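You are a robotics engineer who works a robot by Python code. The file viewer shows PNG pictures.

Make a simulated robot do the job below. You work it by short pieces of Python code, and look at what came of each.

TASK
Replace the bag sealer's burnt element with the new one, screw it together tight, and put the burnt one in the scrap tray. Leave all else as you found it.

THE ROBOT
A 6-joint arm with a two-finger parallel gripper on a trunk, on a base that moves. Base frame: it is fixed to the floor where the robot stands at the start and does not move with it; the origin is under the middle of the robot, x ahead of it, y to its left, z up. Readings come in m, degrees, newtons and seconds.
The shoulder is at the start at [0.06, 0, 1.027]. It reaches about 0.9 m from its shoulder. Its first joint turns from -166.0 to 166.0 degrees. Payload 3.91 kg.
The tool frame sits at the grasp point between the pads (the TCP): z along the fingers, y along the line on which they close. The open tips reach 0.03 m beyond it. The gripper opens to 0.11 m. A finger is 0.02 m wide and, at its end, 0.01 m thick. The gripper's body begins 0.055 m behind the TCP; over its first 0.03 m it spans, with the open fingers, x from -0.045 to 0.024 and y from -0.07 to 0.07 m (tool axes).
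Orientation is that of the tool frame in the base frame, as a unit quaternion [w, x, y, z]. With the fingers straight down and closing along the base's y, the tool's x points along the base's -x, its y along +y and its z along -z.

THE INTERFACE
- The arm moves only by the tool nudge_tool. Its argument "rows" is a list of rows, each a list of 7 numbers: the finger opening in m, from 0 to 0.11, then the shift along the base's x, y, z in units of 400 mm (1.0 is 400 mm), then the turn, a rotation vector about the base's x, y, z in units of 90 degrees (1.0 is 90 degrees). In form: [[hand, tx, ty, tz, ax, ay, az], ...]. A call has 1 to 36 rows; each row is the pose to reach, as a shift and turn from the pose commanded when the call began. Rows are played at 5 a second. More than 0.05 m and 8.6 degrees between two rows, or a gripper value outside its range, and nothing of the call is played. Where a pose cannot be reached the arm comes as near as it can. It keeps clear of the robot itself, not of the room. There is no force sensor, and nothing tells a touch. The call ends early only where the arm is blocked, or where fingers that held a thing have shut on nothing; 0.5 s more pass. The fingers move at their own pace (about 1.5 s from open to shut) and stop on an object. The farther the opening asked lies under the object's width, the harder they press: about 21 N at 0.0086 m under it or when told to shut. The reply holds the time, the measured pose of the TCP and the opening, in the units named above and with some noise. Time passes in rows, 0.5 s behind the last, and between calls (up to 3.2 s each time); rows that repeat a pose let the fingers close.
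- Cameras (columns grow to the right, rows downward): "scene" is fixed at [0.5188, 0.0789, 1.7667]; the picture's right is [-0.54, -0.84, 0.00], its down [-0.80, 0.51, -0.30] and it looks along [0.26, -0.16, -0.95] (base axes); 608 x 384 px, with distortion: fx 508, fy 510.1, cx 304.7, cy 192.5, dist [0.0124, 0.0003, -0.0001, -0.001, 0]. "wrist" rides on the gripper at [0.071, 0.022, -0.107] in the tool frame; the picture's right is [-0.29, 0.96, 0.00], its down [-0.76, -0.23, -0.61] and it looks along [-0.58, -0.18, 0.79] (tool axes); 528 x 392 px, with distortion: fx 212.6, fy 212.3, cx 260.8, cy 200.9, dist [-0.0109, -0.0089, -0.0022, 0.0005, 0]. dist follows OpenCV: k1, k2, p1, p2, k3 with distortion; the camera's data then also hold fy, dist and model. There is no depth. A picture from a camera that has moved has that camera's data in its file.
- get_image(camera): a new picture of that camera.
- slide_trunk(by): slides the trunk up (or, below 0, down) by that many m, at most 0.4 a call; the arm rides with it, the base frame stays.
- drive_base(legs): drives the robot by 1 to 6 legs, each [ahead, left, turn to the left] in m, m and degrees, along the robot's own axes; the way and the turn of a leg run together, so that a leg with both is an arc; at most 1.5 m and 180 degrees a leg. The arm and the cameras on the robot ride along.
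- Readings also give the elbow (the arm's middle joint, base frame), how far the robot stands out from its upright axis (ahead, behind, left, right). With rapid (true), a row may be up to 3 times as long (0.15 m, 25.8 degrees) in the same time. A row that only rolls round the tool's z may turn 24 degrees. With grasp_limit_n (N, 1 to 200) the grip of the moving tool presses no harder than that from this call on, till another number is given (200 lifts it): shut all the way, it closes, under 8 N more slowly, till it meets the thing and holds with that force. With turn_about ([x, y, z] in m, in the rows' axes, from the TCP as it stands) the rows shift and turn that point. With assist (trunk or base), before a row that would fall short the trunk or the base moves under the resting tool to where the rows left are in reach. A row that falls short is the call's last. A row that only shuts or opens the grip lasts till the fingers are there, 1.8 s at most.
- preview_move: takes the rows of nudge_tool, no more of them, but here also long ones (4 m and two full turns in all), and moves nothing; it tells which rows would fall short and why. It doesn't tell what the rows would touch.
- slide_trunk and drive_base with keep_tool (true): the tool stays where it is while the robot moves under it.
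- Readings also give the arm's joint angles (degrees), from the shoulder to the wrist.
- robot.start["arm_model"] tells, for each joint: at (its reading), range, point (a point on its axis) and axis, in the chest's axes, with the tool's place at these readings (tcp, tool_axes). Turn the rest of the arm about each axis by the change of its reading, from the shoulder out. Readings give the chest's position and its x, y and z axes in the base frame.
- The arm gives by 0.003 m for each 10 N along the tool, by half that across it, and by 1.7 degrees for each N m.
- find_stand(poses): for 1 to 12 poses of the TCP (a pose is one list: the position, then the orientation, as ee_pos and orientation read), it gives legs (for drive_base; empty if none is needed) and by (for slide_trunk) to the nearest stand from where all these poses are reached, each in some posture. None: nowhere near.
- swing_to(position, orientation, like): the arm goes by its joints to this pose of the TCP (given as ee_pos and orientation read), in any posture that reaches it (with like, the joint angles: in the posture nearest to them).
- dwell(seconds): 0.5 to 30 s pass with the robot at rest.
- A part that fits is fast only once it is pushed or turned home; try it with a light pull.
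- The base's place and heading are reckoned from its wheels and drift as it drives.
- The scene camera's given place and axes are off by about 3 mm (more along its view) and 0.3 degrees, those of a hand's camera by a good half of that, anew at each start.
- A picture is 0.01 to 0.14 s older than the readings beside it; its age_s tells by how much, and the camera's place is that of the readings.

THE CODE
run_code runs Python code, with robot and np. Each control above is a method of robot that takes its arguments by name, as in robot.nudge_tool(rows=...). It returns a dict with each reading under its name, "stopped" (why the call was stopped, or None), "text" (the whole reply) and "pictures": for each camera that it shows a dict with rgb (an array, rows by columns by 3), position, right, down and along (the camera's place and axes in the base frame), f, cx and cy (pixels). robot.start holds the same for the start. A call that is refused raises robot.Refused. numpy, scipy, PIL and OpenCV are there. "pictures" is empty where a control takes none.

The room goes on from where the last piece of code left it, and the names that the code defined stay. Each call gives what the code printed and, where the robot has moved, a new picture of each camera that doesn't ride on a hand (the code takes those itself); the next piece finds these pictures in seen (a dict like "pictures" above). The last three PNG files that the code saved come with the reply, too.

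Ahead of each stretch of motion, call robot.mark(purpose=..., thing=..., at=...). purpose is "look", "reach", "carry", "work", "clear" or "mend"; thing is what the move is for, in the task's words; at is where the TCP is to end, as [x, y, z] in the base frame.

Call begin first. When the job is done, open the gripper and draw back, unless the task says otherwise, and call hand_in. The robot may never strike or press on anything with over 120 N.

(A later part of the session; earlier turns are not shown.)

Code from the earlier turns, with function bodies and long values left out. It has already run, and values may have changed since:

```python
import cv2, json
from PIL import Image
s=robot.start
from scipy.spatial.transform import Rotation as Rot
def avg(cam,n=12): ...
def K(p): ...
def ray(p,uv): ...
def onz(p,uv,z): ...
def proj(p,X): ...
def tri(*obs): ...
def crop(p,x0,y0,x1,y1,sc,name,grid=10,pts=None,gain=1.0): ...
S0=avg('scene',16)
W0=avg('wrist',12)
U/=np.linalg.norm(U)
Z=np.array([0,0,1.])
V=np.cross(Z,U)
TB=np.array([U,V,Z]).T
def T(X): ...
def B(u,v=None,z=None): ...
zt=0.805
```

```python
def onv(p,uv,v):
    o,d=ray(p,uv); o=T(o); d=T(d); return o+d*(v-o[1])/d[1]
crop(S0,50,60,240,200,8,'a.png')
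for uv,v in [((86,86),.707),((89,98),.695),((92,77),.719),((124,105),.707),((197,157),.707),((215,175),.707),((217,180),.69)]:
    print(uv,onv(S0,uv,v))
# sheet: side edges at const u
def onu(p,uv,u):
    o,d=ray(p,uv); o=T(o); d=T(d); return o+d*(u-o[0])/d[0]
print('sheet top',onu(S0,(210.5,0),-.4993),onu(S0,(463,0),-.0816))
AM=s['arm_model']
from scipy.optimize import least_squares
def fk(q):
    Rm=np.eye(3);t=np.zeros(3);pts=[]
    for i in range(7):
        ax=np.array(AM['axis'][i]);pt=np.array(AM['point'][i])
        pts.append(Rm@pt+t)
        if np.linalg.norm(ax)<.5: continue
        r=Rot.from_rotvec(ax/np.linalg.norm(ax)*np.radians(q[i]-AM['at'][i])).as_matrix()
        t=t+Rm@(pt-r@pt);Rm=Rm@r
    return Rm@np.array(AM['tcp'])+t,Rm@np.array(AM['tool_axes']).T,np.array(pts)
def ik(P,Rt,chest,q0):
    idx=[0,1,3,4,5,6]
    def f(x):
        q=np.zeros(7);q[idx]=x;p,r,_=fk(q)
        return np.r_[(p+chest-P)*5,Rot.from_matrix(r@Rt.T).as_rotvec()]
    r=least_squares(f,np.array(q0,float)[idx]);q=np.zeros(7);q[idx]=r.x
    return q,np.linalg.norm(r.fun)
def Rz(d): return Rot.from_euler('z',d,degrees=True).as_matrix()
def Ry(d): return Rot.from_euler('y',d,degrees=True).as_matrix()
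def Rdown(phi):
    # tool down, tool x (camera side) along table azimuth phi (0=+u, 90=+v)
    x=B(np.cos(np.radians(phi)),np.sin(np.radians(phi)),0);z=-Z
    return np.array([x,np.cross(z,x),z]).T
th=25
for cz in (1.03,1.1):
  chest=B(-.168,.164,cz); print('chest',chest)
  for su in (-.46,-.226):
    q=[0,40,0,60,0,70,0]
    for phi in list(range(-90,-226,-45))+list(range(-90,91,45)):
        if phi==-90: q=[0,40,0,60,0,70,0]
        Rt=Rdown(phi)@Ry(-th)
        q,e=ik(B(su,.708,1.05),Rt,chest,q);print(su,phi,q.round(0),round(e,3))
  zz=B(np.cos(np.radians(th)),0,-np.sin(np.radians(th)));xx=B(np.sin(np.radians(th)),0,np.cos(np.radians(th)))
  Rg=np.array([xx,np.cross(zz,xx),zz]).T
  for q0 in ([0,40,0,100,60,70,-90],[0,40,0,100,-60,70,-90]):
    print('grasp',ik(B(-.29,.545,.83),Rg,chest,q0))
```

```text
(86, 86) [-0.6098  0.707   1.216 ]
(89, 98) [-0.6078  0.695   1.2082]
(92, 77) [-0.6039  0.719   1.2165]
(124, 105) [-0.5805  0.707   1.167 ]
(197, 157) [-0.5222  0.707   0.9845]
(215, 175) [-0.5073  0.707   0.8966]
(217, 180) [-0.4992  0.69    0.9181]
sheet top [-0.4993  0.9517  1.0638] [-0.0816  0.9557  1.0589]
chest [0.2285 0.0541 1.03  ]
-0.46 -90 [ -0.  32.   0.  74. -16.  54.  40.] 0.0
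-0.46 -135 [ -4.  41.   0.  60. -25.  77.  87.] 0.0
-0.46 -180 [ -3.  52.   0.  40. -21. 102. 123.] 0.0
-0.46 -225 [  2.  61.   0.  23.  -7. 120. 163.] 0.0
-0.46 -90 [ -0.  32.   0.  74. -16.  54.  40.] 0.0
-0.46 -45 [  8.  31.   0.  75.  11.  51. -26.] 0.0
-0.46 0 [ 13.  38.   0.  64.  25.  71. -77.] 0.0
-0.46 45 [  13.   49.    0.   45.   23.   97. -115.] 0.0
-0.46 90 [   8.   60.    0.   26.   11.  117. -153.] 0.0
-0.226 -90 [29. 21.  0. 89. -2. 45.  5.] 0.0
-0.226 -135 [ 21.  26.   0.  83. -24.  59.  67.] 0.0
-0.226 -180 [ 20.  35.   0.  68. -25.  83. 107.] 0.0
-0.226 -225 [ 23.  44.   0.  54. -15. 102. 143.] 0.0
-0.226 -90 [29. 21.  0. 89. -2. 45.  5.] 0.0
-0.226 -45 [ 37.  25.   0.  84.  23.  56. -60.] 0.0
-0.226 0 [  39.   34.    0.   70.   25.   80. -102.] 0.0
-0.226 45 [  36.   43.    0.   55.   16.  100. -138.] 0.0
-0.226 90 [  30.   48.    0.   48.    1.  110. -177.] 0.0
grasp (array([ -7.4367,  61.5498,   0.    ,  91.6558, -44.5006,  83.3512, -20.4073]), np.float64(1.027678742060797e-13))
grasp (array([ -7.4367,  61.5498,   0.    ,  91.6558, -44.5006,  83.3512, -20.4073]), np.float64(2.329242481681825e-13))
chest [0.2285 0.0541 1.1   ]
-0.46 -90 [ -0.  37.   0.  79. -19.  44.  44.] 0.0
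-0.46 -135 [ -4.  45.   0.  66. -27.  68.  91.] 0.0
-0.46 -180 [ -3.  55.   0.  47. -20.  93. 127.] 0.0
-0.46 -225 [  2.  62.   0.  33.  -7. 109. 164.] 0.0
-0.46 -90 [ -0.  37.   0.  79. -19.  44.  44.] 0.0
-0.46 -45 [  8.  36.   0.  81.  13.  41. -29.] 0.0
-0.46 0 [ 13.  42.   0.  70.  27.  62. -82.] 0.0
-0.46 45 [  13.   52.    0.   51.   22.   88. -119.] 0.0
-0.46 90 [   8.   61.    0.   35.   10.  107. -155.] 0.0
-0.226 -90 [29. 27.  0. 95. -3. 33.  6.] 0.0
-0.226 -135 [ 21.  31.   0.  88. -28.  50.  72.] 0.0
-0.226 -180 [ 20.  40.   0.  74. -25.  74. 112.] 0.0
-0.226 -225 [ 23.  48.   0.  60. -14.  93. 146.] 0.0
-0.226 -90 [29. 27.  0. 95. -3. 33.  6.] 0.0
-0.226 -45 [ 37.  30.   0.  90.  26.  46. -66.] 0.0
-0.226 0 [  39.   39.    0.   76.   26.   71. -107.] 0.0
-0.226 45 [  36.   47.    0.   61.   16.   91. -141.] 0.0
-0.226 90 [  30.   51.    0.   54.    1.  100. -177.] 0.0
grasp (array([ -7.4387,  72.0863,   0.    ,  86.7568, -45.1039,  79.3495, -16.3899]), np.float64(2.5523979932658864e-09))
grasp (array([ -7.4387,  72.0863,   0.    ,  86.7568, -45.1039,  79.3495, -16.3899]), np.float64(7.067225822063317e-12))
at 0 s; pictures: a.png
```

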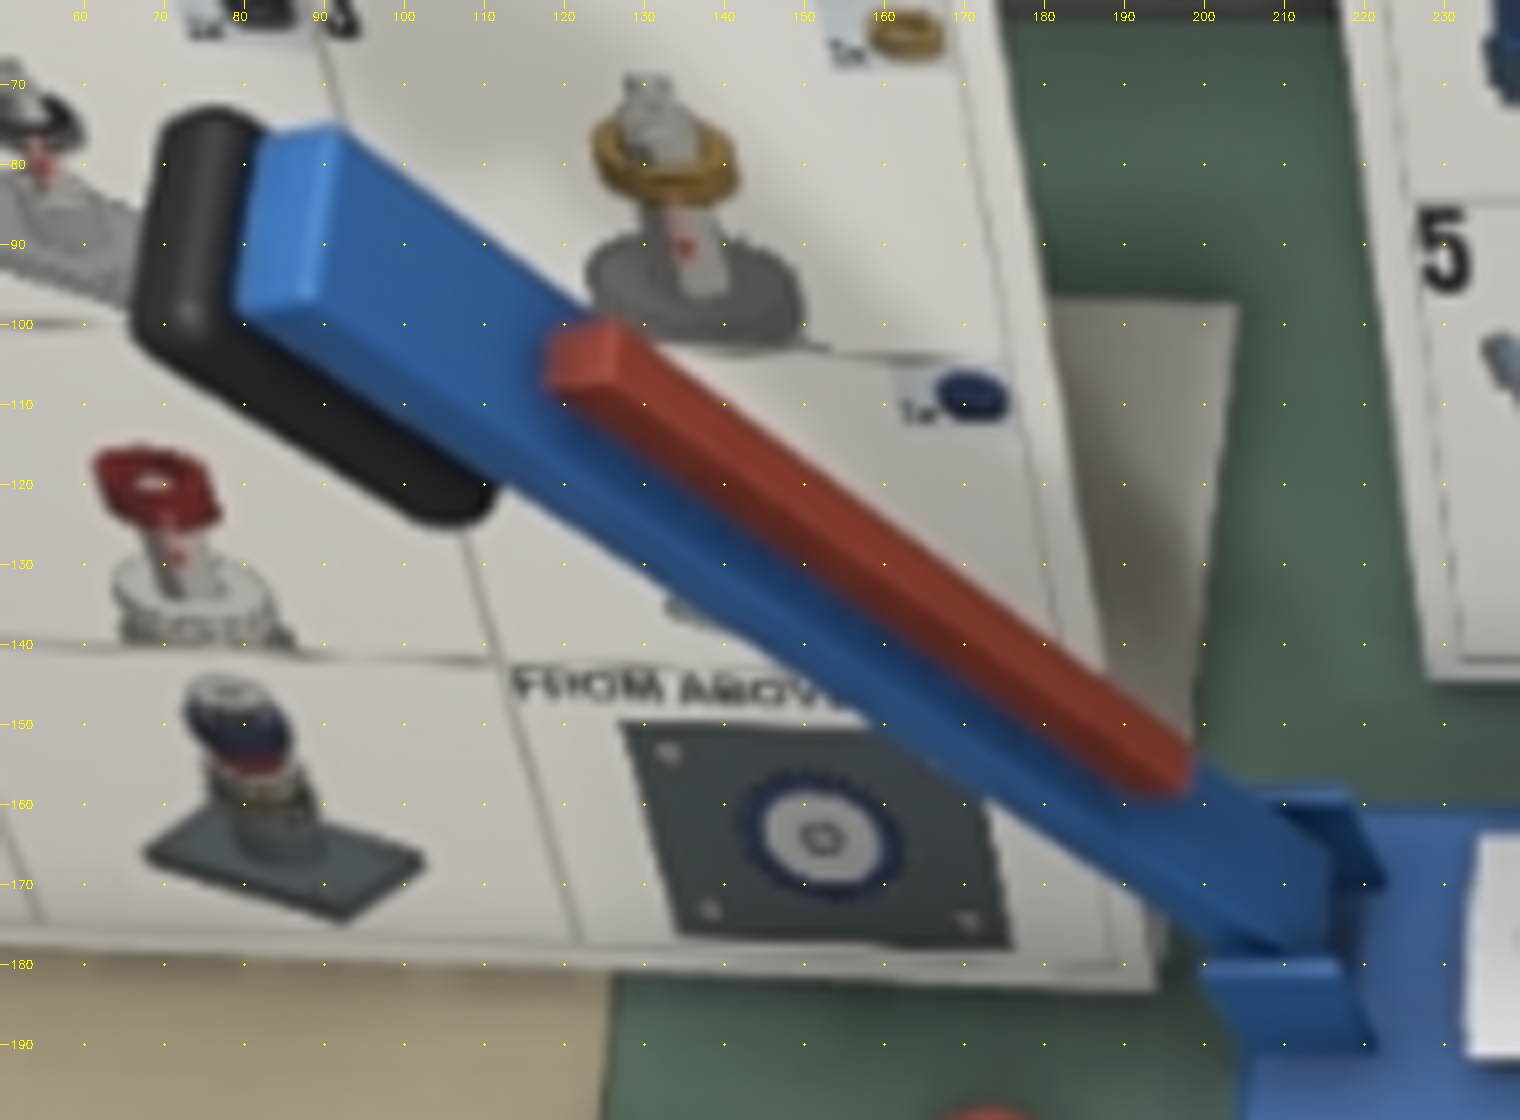

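```python
def q2R(q): return Rot.from_quat([q[1],q[2],q[3],q[0]]).as_matrix()
def R2q(Rm):
    x,y,z,w=Rot.from_matrix(Rm).as_quat();return [w,x,y,z]
robot.mark(purpose='reach',thing='bag sealer',at=[0.538,-0.268,1.088])
r=robot.drive_base(legs=[[0.228,0.054,0]]);print(r['text'])
r=robot.slide_trunk(by=0.06);print(r['text'])
last=r
Pc=np.array(r['ee_pos']);Rc=q2R(r['orientation']);Gc=0.11
W1=avg('wrist',8);S1=avg('scene',8)
crop(W1,0,0,528,392,3,'a.png',grid=20)
print({k:v for k,v in W1.items() if k!='rgb'})
```

```text
time: 2.0
ee_pos: [0.5382, -0.2645, 1.0275]
orientation: [0.0, -0.002, 1.0, 0.0]
gripper_width: 0.1099
joint angles: [52.2, 20.9, 0.0, 89.4, 0.0, 69.7, -52.2]
elbow: [0.35, -0.0269, 1.3804]
trunk travel left (down, up): [-0.467, 0.123]
robot x, y, heading: [0.2281, 0.057, 0.3]
stands out: [0.364, 0.296, 0.296, 0.391]
chest position: [0.2277, 0.0553, 1.0273]
chest axes: [[1.0, 0.0041, -0.0003], [-0.0041, 1.0, 0.0002], [0.0003, -0.0002, 1.0]]
time: 3.3
ee_pos: [0.5374, -0.2639, 1.0862]
orientation: [0.0, -0.002, 1.0, 0.0]
gripper_width: 0.1099
joint angles: [52.2, 20.9, 0.0, 89.6, 0.0, 69.5, -52.2]
elbow: [0.3474, -0.0227, 1.4377]
trunk travel left (down, up): [-0.527, 0.063]
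robot x, y, heading: [0.2281, 0.057, 0.3]
stands out: [0.363, 0.296, 0.296, 0.391]
chest position: [0.2275, 0.0552, 1.0873]
chest axes: [[1.0, 0.0041, -0.0002], [-0.0041, 1.0, 0.0002], [0.0003, -0.0002, 1.0]]
{'position': array([ 0.4659, -0.2434,  1.193 ]), 'right': array([0.2864, 0.9581, 0.0002]), 'down': array([ 0.7619, -0.228 ,  0.6062]), 'along': array([ 0.5809, -0.1734, -0.7954]), 'f': 212.6, 'cx': 260.8, 'cy': 200.9, 'fy': 212.3, 'dist': array([-0.0109, -0.0089, -0.0022,  0.0005,  0.    ]), 'model': 'radial', 'age_s': 0.1}
at 3 s; pictures: scene, a.png
```

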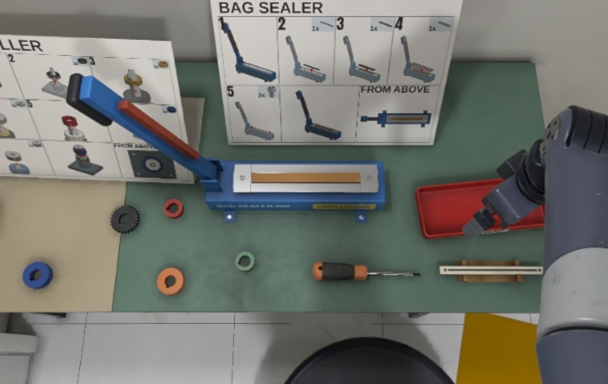

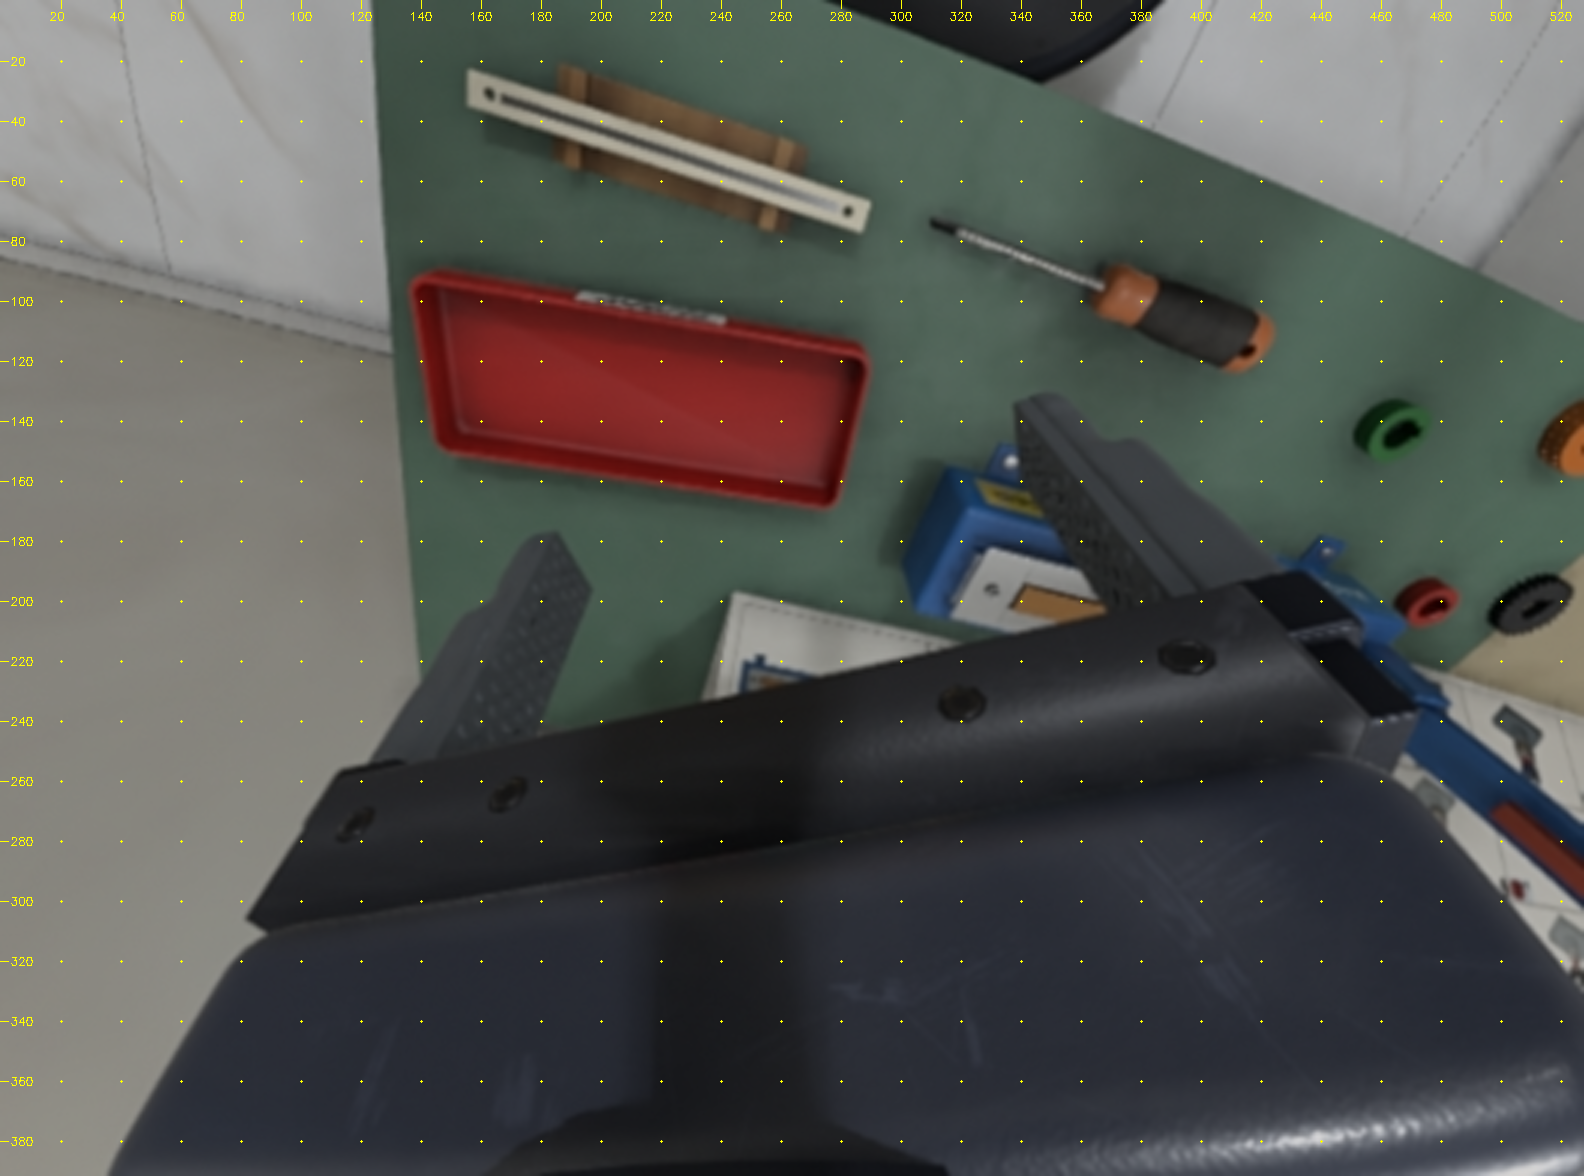

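```python
from scipy.spatial.transform import Slerp
from scipy.ndimage import gaussian_filter1d
LOG=[]
def rows_of(poses):
    return [[float(g)]+list((P-Pc)/0.4)+list(Rot.from_matrix(Rm@Rc.T).as_rotvec(degrees=True)/90) for P,Rm,g in poses]
def unwrap(rows):
    prev=np.zeros(3)
    for r in rows:
        v=np.array(r[4:]);n=np.linalg.norm(v)
        if n>1e-6:
            c=[v,v-v/n*4]; v=min(c,key=lambda a:np.linalg.norm(a-prev))
        r[4:]=[float(a) for a in v];r[1:4]=[float(a) for a in r[1:4]];prev=v
    return rows
def state(r=None,tag=''):
    r=r or last
    P=np.array(r['ee_pos']);Rm=q2R(r['orientation'])
    print(tag,'t',r['time'],'tcp',T(P),'err mm',(T(P-Pc)*1000).round(1),'rot',T(Rot.from_matrix(Rm@Rc.T).as_rotvec(degrees=True)).round(2),'g',r['gripper_width'],'q',r['joint angles'],'chest',r['chest position'][2],'STOP '+str(r['stopped']) if r['stopped'] else '')
def play(poses,quiet=False,**kw):
    global Pc,Rc,Gc,last
    for i in range(0,len(poses),36):
        ch=poses[i:i+36]
        r=robot.nudge_tool(rows=unwrap(rows_of(ch)),**kw);last=r
        Pc,Rc,Gc=ch[-1][0].copy(),ch[-1][1].copy(),ch[-1][2]
        LOG.append((Pc,Rc,{k:v for k,v in r.items() if k!='pictures'}))
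        if r['stopped']:
            print(r['text']);raise RuntimeError('stopped')
    if not quiet: state()
    return r
def path(wps,vmax=0.04,wmax=7.5,blend=0.012,nmin=2):
    # wps: (P,R,g), None keeps; smooth corners, eased speed
    Ps=[Pc];Rs=[Rc];Gs=[Gc]
    for P,Rm,g in wps:
        Ps.append(Ps[-1] if P is None else np.array(P,float));Rs.append(Rs[-1] if Rm is None else Rm);Gs.append(Gs[-1] if g is None else g)
    vm=np.broadcast_to(vmax,(len(wps),))
    L=[max(np.linalg.norm(Ps[i+1]-Ps[i])/vm[i],np.degrees(Rot.from_matrix(Rs[i+1]@Rs[i].T).magnitude())/wmax,1e-3) for i in range(len(wps))]
    c=np.r_[0,np.cumsum(L)];N=600;tt=np.linspace(0,c[-1],N)
    PP=np.array([np.interp(tt,c,np.array(Ps)[:,k]) for k in range(3)]).T
    QQ=Slerp(c,Rot.from_matrix(np.array(Rs)))(np.clip(tt,0,c[-1])).as_quat()
    for i in range(1,N):
        if QQ[i]@QQ[i-1]<0: QQ[i]*=-1
    if len(wps)>1 and blend:
        sg=min(blend/0.04/c[-1]*N,N/8)
        def sm(A):
            E=np.r_[2*A[0]-A[:0:-1],A,2*A[-1]-A[-2::-1]];return gaussian_filter1d(E,sg,axis=0)[N-1:2*N-1]
        PP=sm(PP);QQ=sm(QQ)
    n=max(nmin,int(np.ceil(c[-1]+1.8)))
    w=np.minimum(1,np.minimum(np.arange(n)+1,n-np.arange(n))/2.5);f=np.cumsum(w)/w.sum()
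    out=[]
    for a in f:
        i=int(round(a*(N-1)));out.append((PP[i],Rot.from_quat(QQ[i]).as_matrix(),Gs[min(len(wps),int(np.searchsorted(c,tt[i]-1e-9)))]))
    out[-1]=(Ps[-1],Rs[-1],Gs[-1])
    return out
def go(wps,vmax=0.04,wmax=7.5,blend=0.012,nmin=2,**kw): return play(path(wps,vmax,wmax,blend,nmin),**kw)
def mark(p,t,P): robot.mark(purpose=p,thing=t,at=[round(float(a),4) for a in P])
tg=B(-.25,.715,.95)
mark('look','screws of the bag sealer',tg)
r=go([(tg,Rdown(-60),0.11)])
print(r['pictures'].keys())
W2=avg('wrist',12);S2=avg('scene',6)
crop(W2,0,0,528,300,3,'a.png',grid=20)
u,v=proj(W2,B(-.226,.708,.88))[0];print(u,v)
crop(W2,int(u)-30,int(v)-25,int(u)+30,int(v)+25,20,'b.png',grid=5)
```

```text
t 6.1 tcp [-0.2487  0.7151  0.9496] err mm [ 1.3  0.1 -0.4] rot [ 0.06 -0.1   0.19] g 0.1099 q [27.2, 45.4, 0.0, 77.7, -0.2, 56.8, -24.7] chest 1.0866 
dict_keys([])
237.97078921171254 131.6818840925617
at 6 s; pictures: scene, a.png, b.png
```

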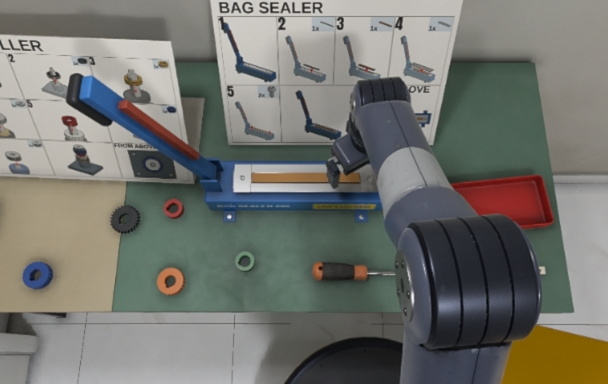

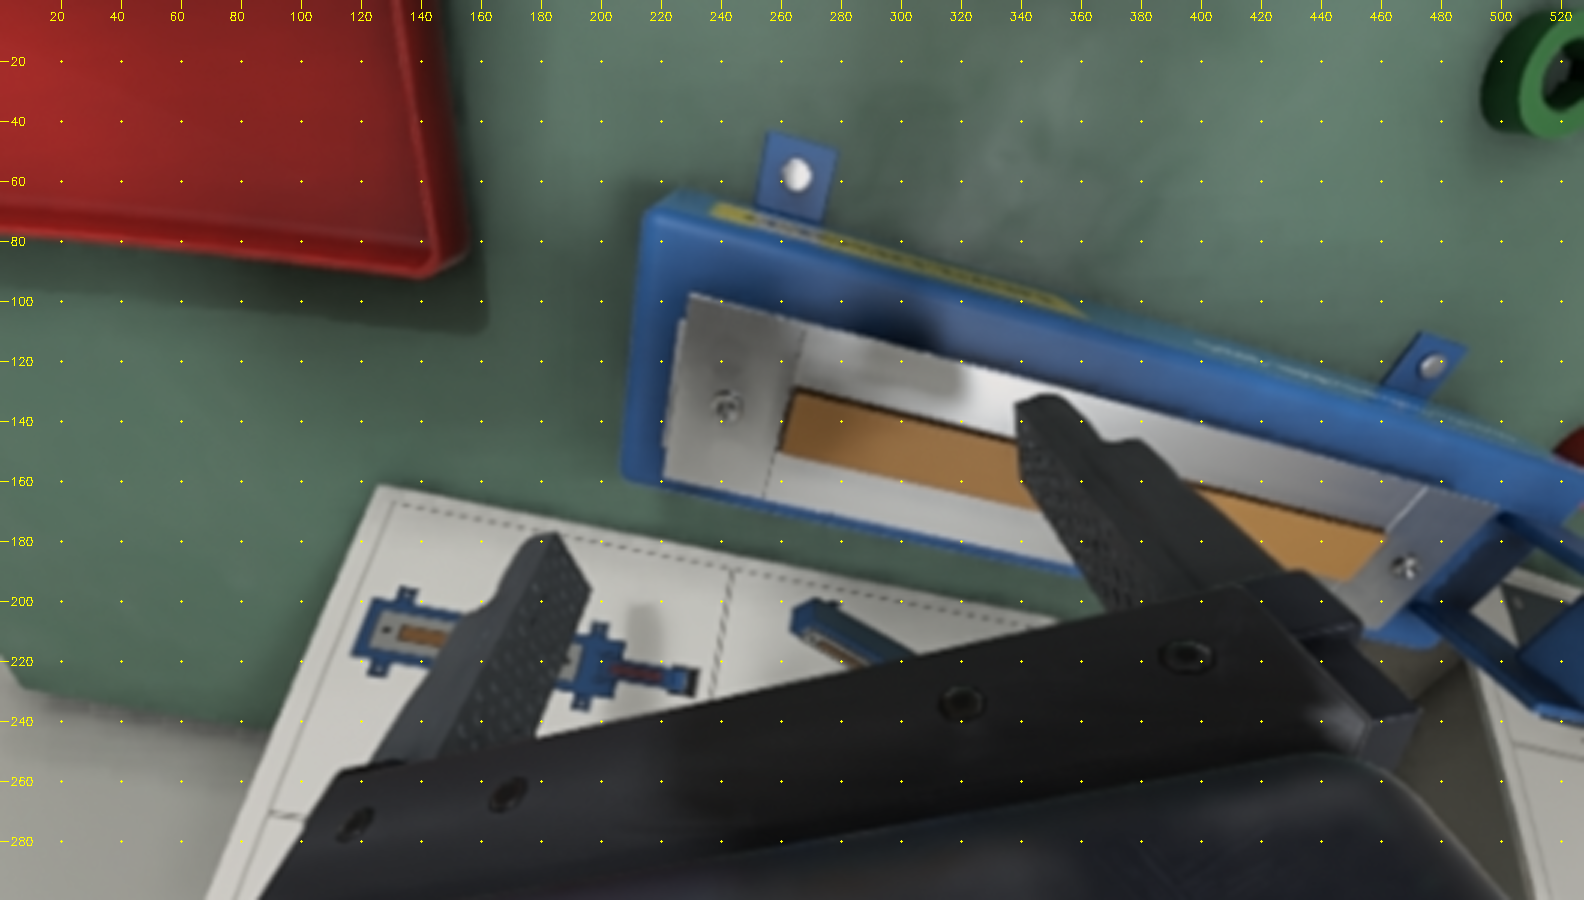

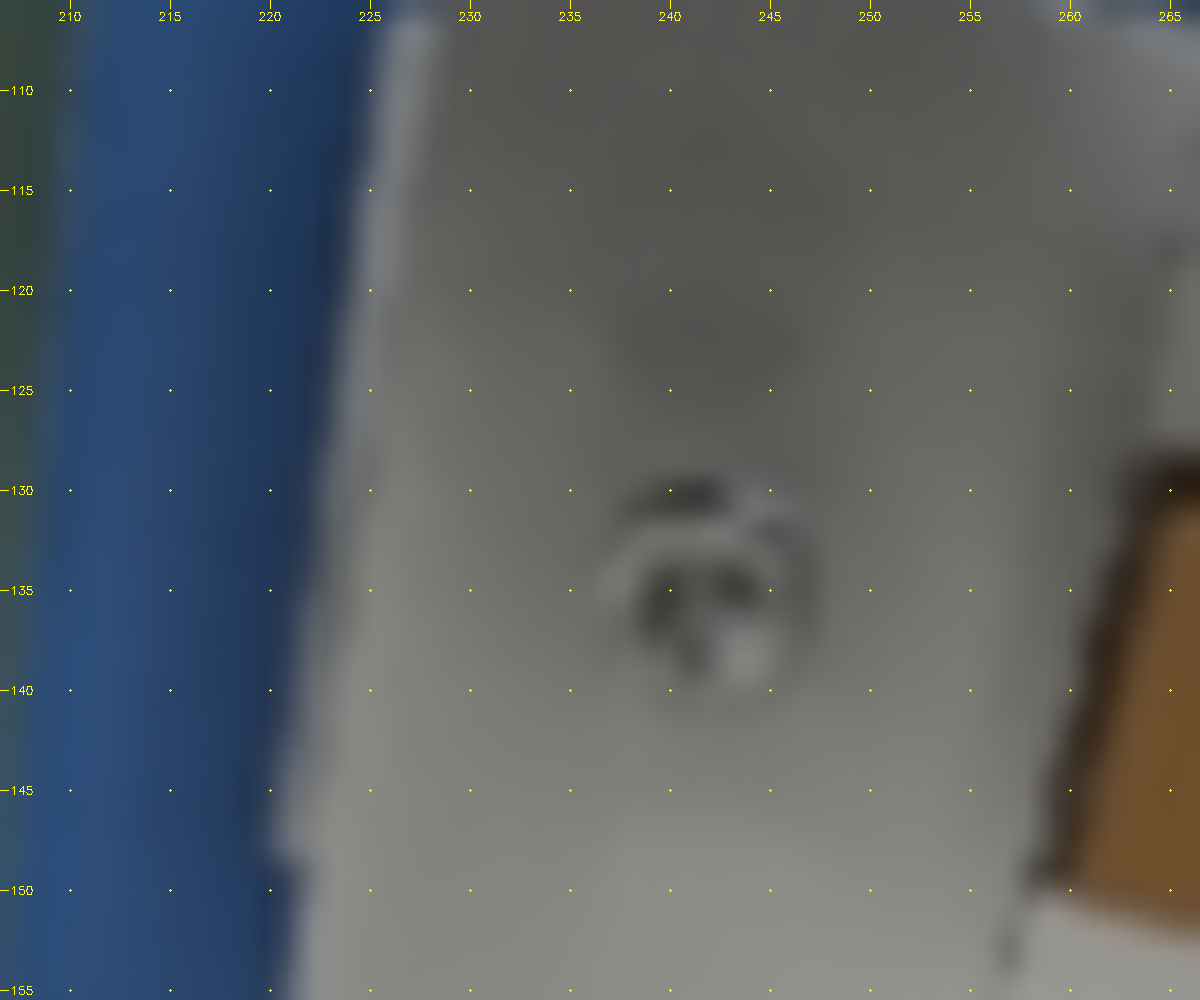

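```python
print('R',[ (T(a),b) for a,b in [tri((W2,(241.7,135.7)),(W1,(330.5,196.3))), tri((W2,(241.7,135.7)),(S0,(368.6,177.5)))]])
print('L',[ (T(a),b) for a,b in [tri((W2,(468.3,188.7)),(S0,(241.8,177.3)))]])
print('footR',[ (T(a),b) for a,b in [tri((W2,(265,57.7)),(W1,(336.7,153.3))),tri((W2,(265,57.7)),(S0,(361,216.5)))]])
Rt=q2R(last['orientation']);P=np.array(last['ee_pos'])
CP=Rt.T@(W2['position']-P);CR=np.array([Rt.T@W2[k] for k in('right','down','along')]);print(CP,CR)
def wcam(P,Rt):
    p={k:v for k,v in W2.items() if k!='rgb'};p['position']=P+Rt@CP
    p['right'],p['down'],p['along']=[Rt@a for a in CR];return p
pts=[B(-.46,.71,.877),B(-.226,.71,.877),B(-.33,.546,.82),B(-.129,.54,.815)]
for P,ph,t in [((-.40,.66,.96),-30,0),((-.40,.68,.96),-45,0),((-.42,.69,.95),-45,0),((-.41,.68,.955),-40,10)]:
    print(P,ph,t,proj(wcam(B(P),Rdown(ph)@Ry(t)),pts).round(0).tolist())
print(last['text'])
```

```text
R [(array([-0.2298,  0.7113,  0.877 ]), [0.0005, 0.0005]), (array([-0.23  ,  0.6982,  0.9104]), [0.0008, 0.0008])]
L [(array([-0.4605,  0.7093,  0.8813]), [0.0012, 0.0012])]
footR [(array([-0.2378,  0.6569,  0.8004]), [0.0002, 0.0002]), (array([-0.2357,  0.6557,  0.8029]), [0.0022, 0.0022])]
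[ 0.0712  0.0204 -0.1063] [[-0.2909  0.9568  0.0004]
 [-0.7598 -0.2307 -0.6079]
 [-0.5815 -0.1771  0.7941]]
(-0.4, 0.66, 0.96) -30 0 [[270.0, 206.0], [39.0, 31.0], [297.0, -49.0], [863.0, 1817.0]]
(-0.4, 0.68, 0.96) -45 0 [[298.0, 189.0], [49.0, 73.0], [265.0, -86.0], [578.0, 733.0]]
(-0.42, 0.69, 0.95) -45 0 [[288.0, 179.0], [11.0, 48.0], [246.0, -125.0], [2500.0, 3837.0]]
(-0.41, 0.68, 0.955) -40 10 [[290.0, 206.0], [62.0, 63.0], [279.0, -43.0], [138.0, -63.0]]
time: 6.1
ee_pos: [0.7371, -0.1728, 0.9496]
orientation: [0.0, 0.019, 1.0, -0.001]
gripper_width: 0.1099
joint angles: [27.2, 45.4, 0.0, 77.7, -0.2, 56.8, -24.7]
elbow: [0.4984, -0.0556, 1.3628]
joints allow a turn about the tool's z of: [190.0, -140.0]
trunk travel left (down, up): [-0.527, 0.063]
robot x, y, heading: [0.2281, 0.057, 0.3]
stands out: [0.564, 0.296, 0.296, 0.302]
chest position: [0.2285, 0.0563, 1.0866]
chest axes: [[1.0, 0.0041, -0.0008], [-0.0041, 1.0, 0.0001], [0.0008, -0.0001, 1.0]]
at 6 s; pictures: none, as the robot has not moved
```

```python
tg=B(-.41,.61,.93)
mark('reach','screwdriver',B(-.30,.547,.83))
r=go([(tg,Rdown(-20)@Ry(15),0.07)])
W3=avg('wrist',12);S3=avg('scene',6);L3=last
crop(W3,0,0,528,300,3,'a.png',grid=20)
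u,v=proj(W3,B(-.462,.711,.877))[0];print(u,v)
crop(W3,int(u)-60,int(v)-70,min(528,int(u)+60),int(v)+30,10,'b.png',grid=10)
crop(S3,170,120,370,300,6,'c.png',grid=20)
```

```text
t 8.1 tcp [-0.4104  0.6112  0.9303] err mm [-0.4  1.2  0.3] rot [-0.25 -0.31 -0.08] g 0.0698 q [0.7, 46.5, 0.0, 81.4, -10.3, 64.5, -32.6] chest 1.0871 
216.22282132696262 262.96445361317774
at 8 s; pictures: scene, a.png, b.png, c.png
```

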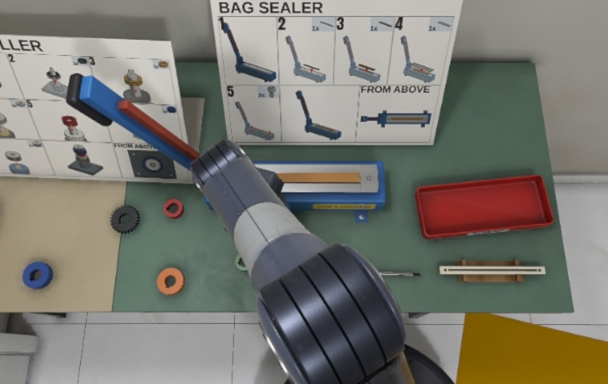

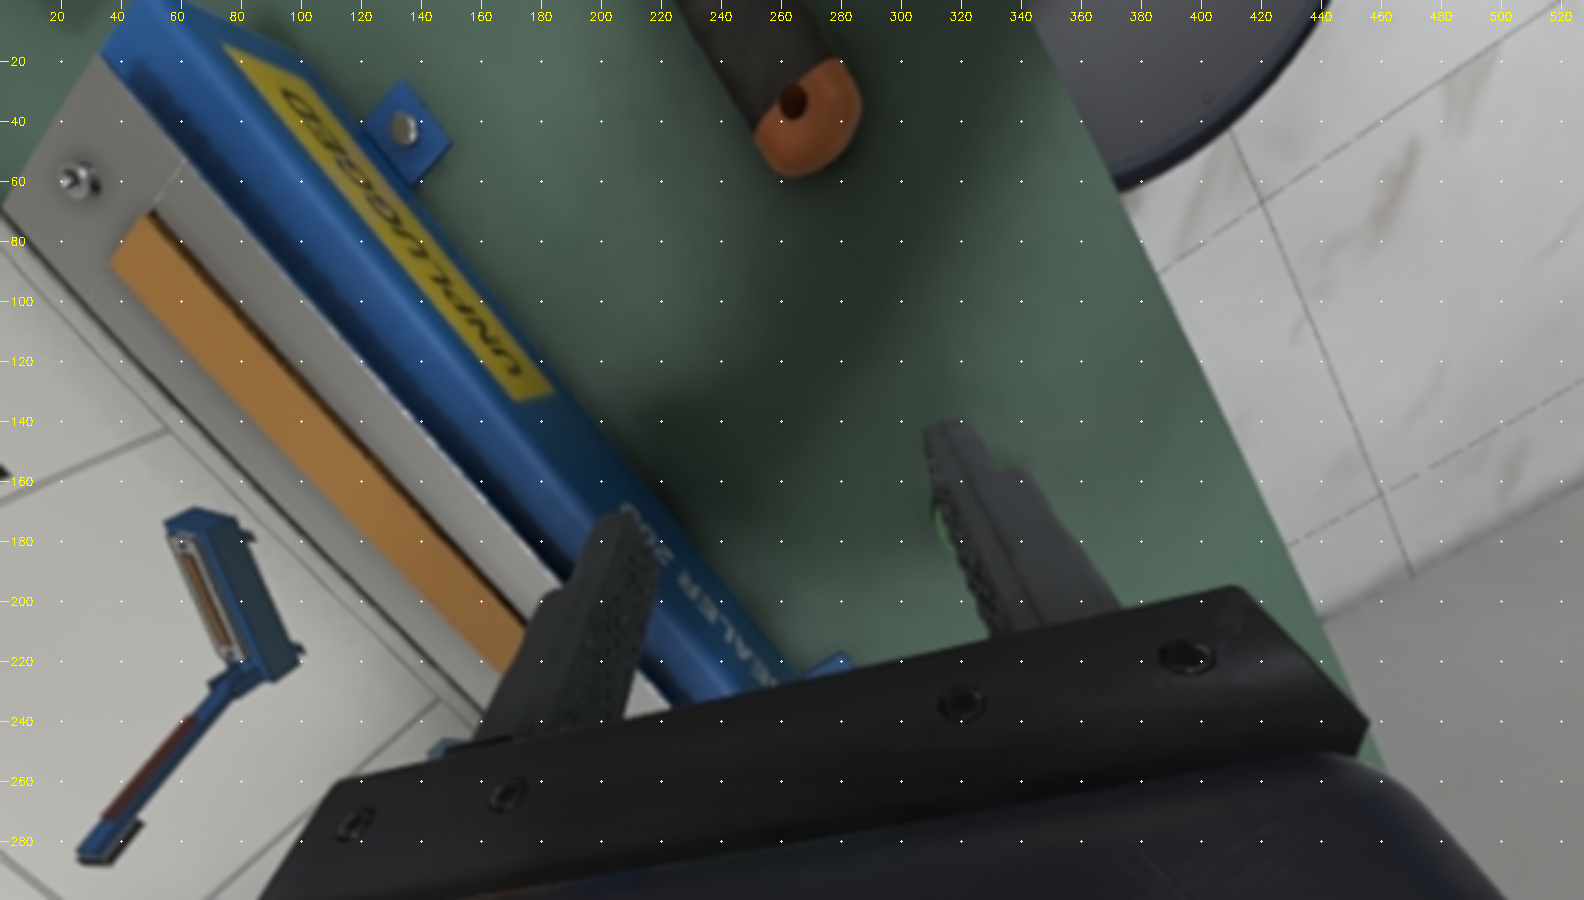

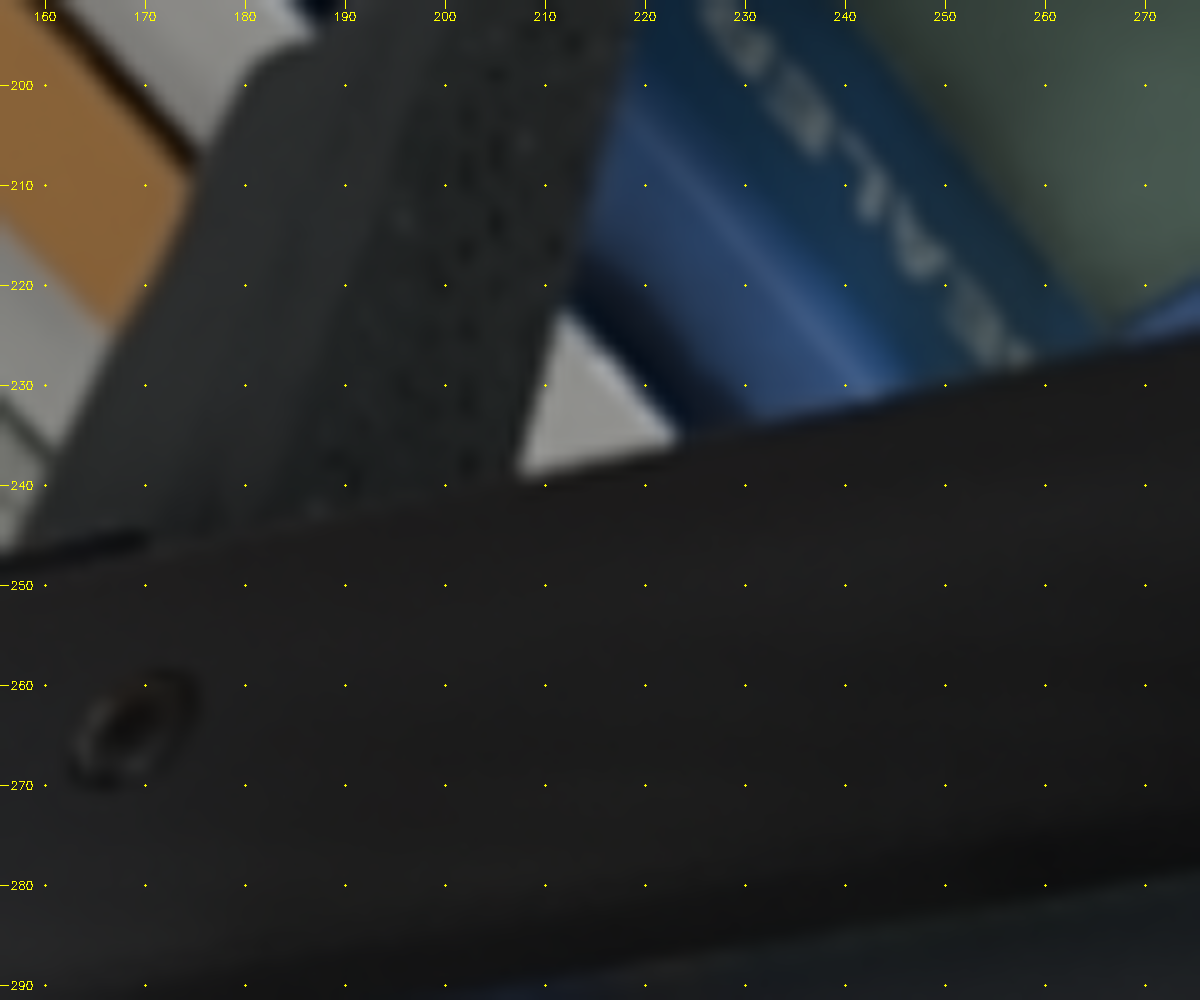

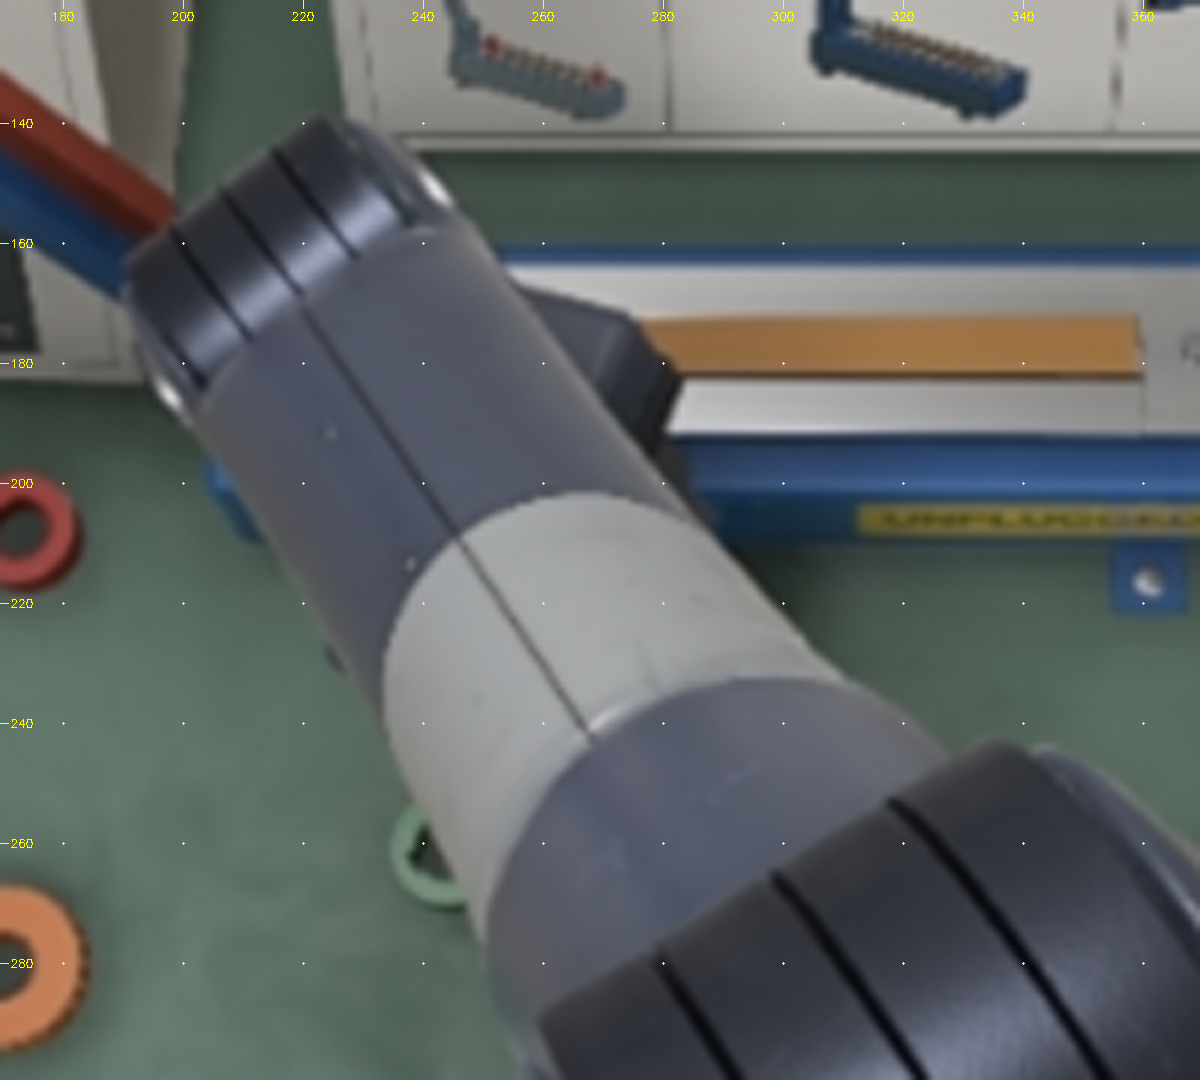

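```python
for i in range(3):
    p=robot.get_image(camera='wrist')['pictures']['wrist'];print(p['position'],p['along'],p['age_s'])
Rt=q2R(last['orientation']);P=np.array(last['ee_pos'])
print(Rt.T@(W3['position']-P),np.array([Rt.T@W3[k] for k in('right','down','along')]))
CT=wcam(np.zeros(3),np.eye(3))
pts=[(x,y,z) for x in(-.01,.01) for y in (-.035,.035) for z in (.03,.015,0,-.015,-.03)]
crop(W3,140,120,400,260,6,'a.png',pts=proj(CT,pts),gain=2)
pts=[(x,y,z) for x in(-.01,.01) for y in (-.055,.055) for z in (.03,.015,0,-.015,-.03)]
crop(W1,120,120,420,270,5,'b.png',pts=proj(CT,pts),gain=1.6)
crop(W3,0,0,160,100,10,'c.png',gain=1.3)
def tt(*o):
    a,b=tri(*o);return T(a),b
print('R',tt((W2,(241.7,135.7)),(W3,(25.7,59.3))),tt((W1,(330.5,196.3)),(W3,(25.7,59.3))))
print('foot',tt((W2,(265,57.7)),(W3,(134,42.5))),tt((W1,(336.7,153.3)),(W3,(134,42.5))))
print('hole',tt((W1,(415.7,116.3)),(W3,(264,33.3))),tt((S0,(320,267.5)),(W3,(264,33.3))))
```

```text
[0.6903 0.0126 1.0522] [ 0.3856  0.0756 -0.9196] 0.101
[0.6903 0.0126 1.0522] [ 0.3856  0.0756 -0.9196] 0.101
[0.6903 0.0126 1.0522] [ 0.3856  0.0756 -0.9196] 0.101
[ 0.0712  0.0227 -0.1068] [[-0.2902  0.957   0.0005]
 [-0.7589 -0.2298 -0.6093]
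 [-0.583  -0.1771  0.793 ]]
R (array([-0.2297,  0.7119,  0.8772]), [0.0002, 0.0002]) (array([-0.23  ,  0.7113,  0.8772]), [0.0006, 0.0006])
foot (array([-0.2377,  0.6572,  0.8014]), [0.0001, 0.0001]) (array([-0.2376,  0.6569,  0.8011]), [0.0005, 0.0005])
hole (array([-0.3208,  0.5507,  0.8273]), [0.0004, 0.0004]) (array([-0.3173,  0.5506,  0.8195]), [0.002, 0.002])
at 8 s; pictures: a.png, b.png, c.png
```

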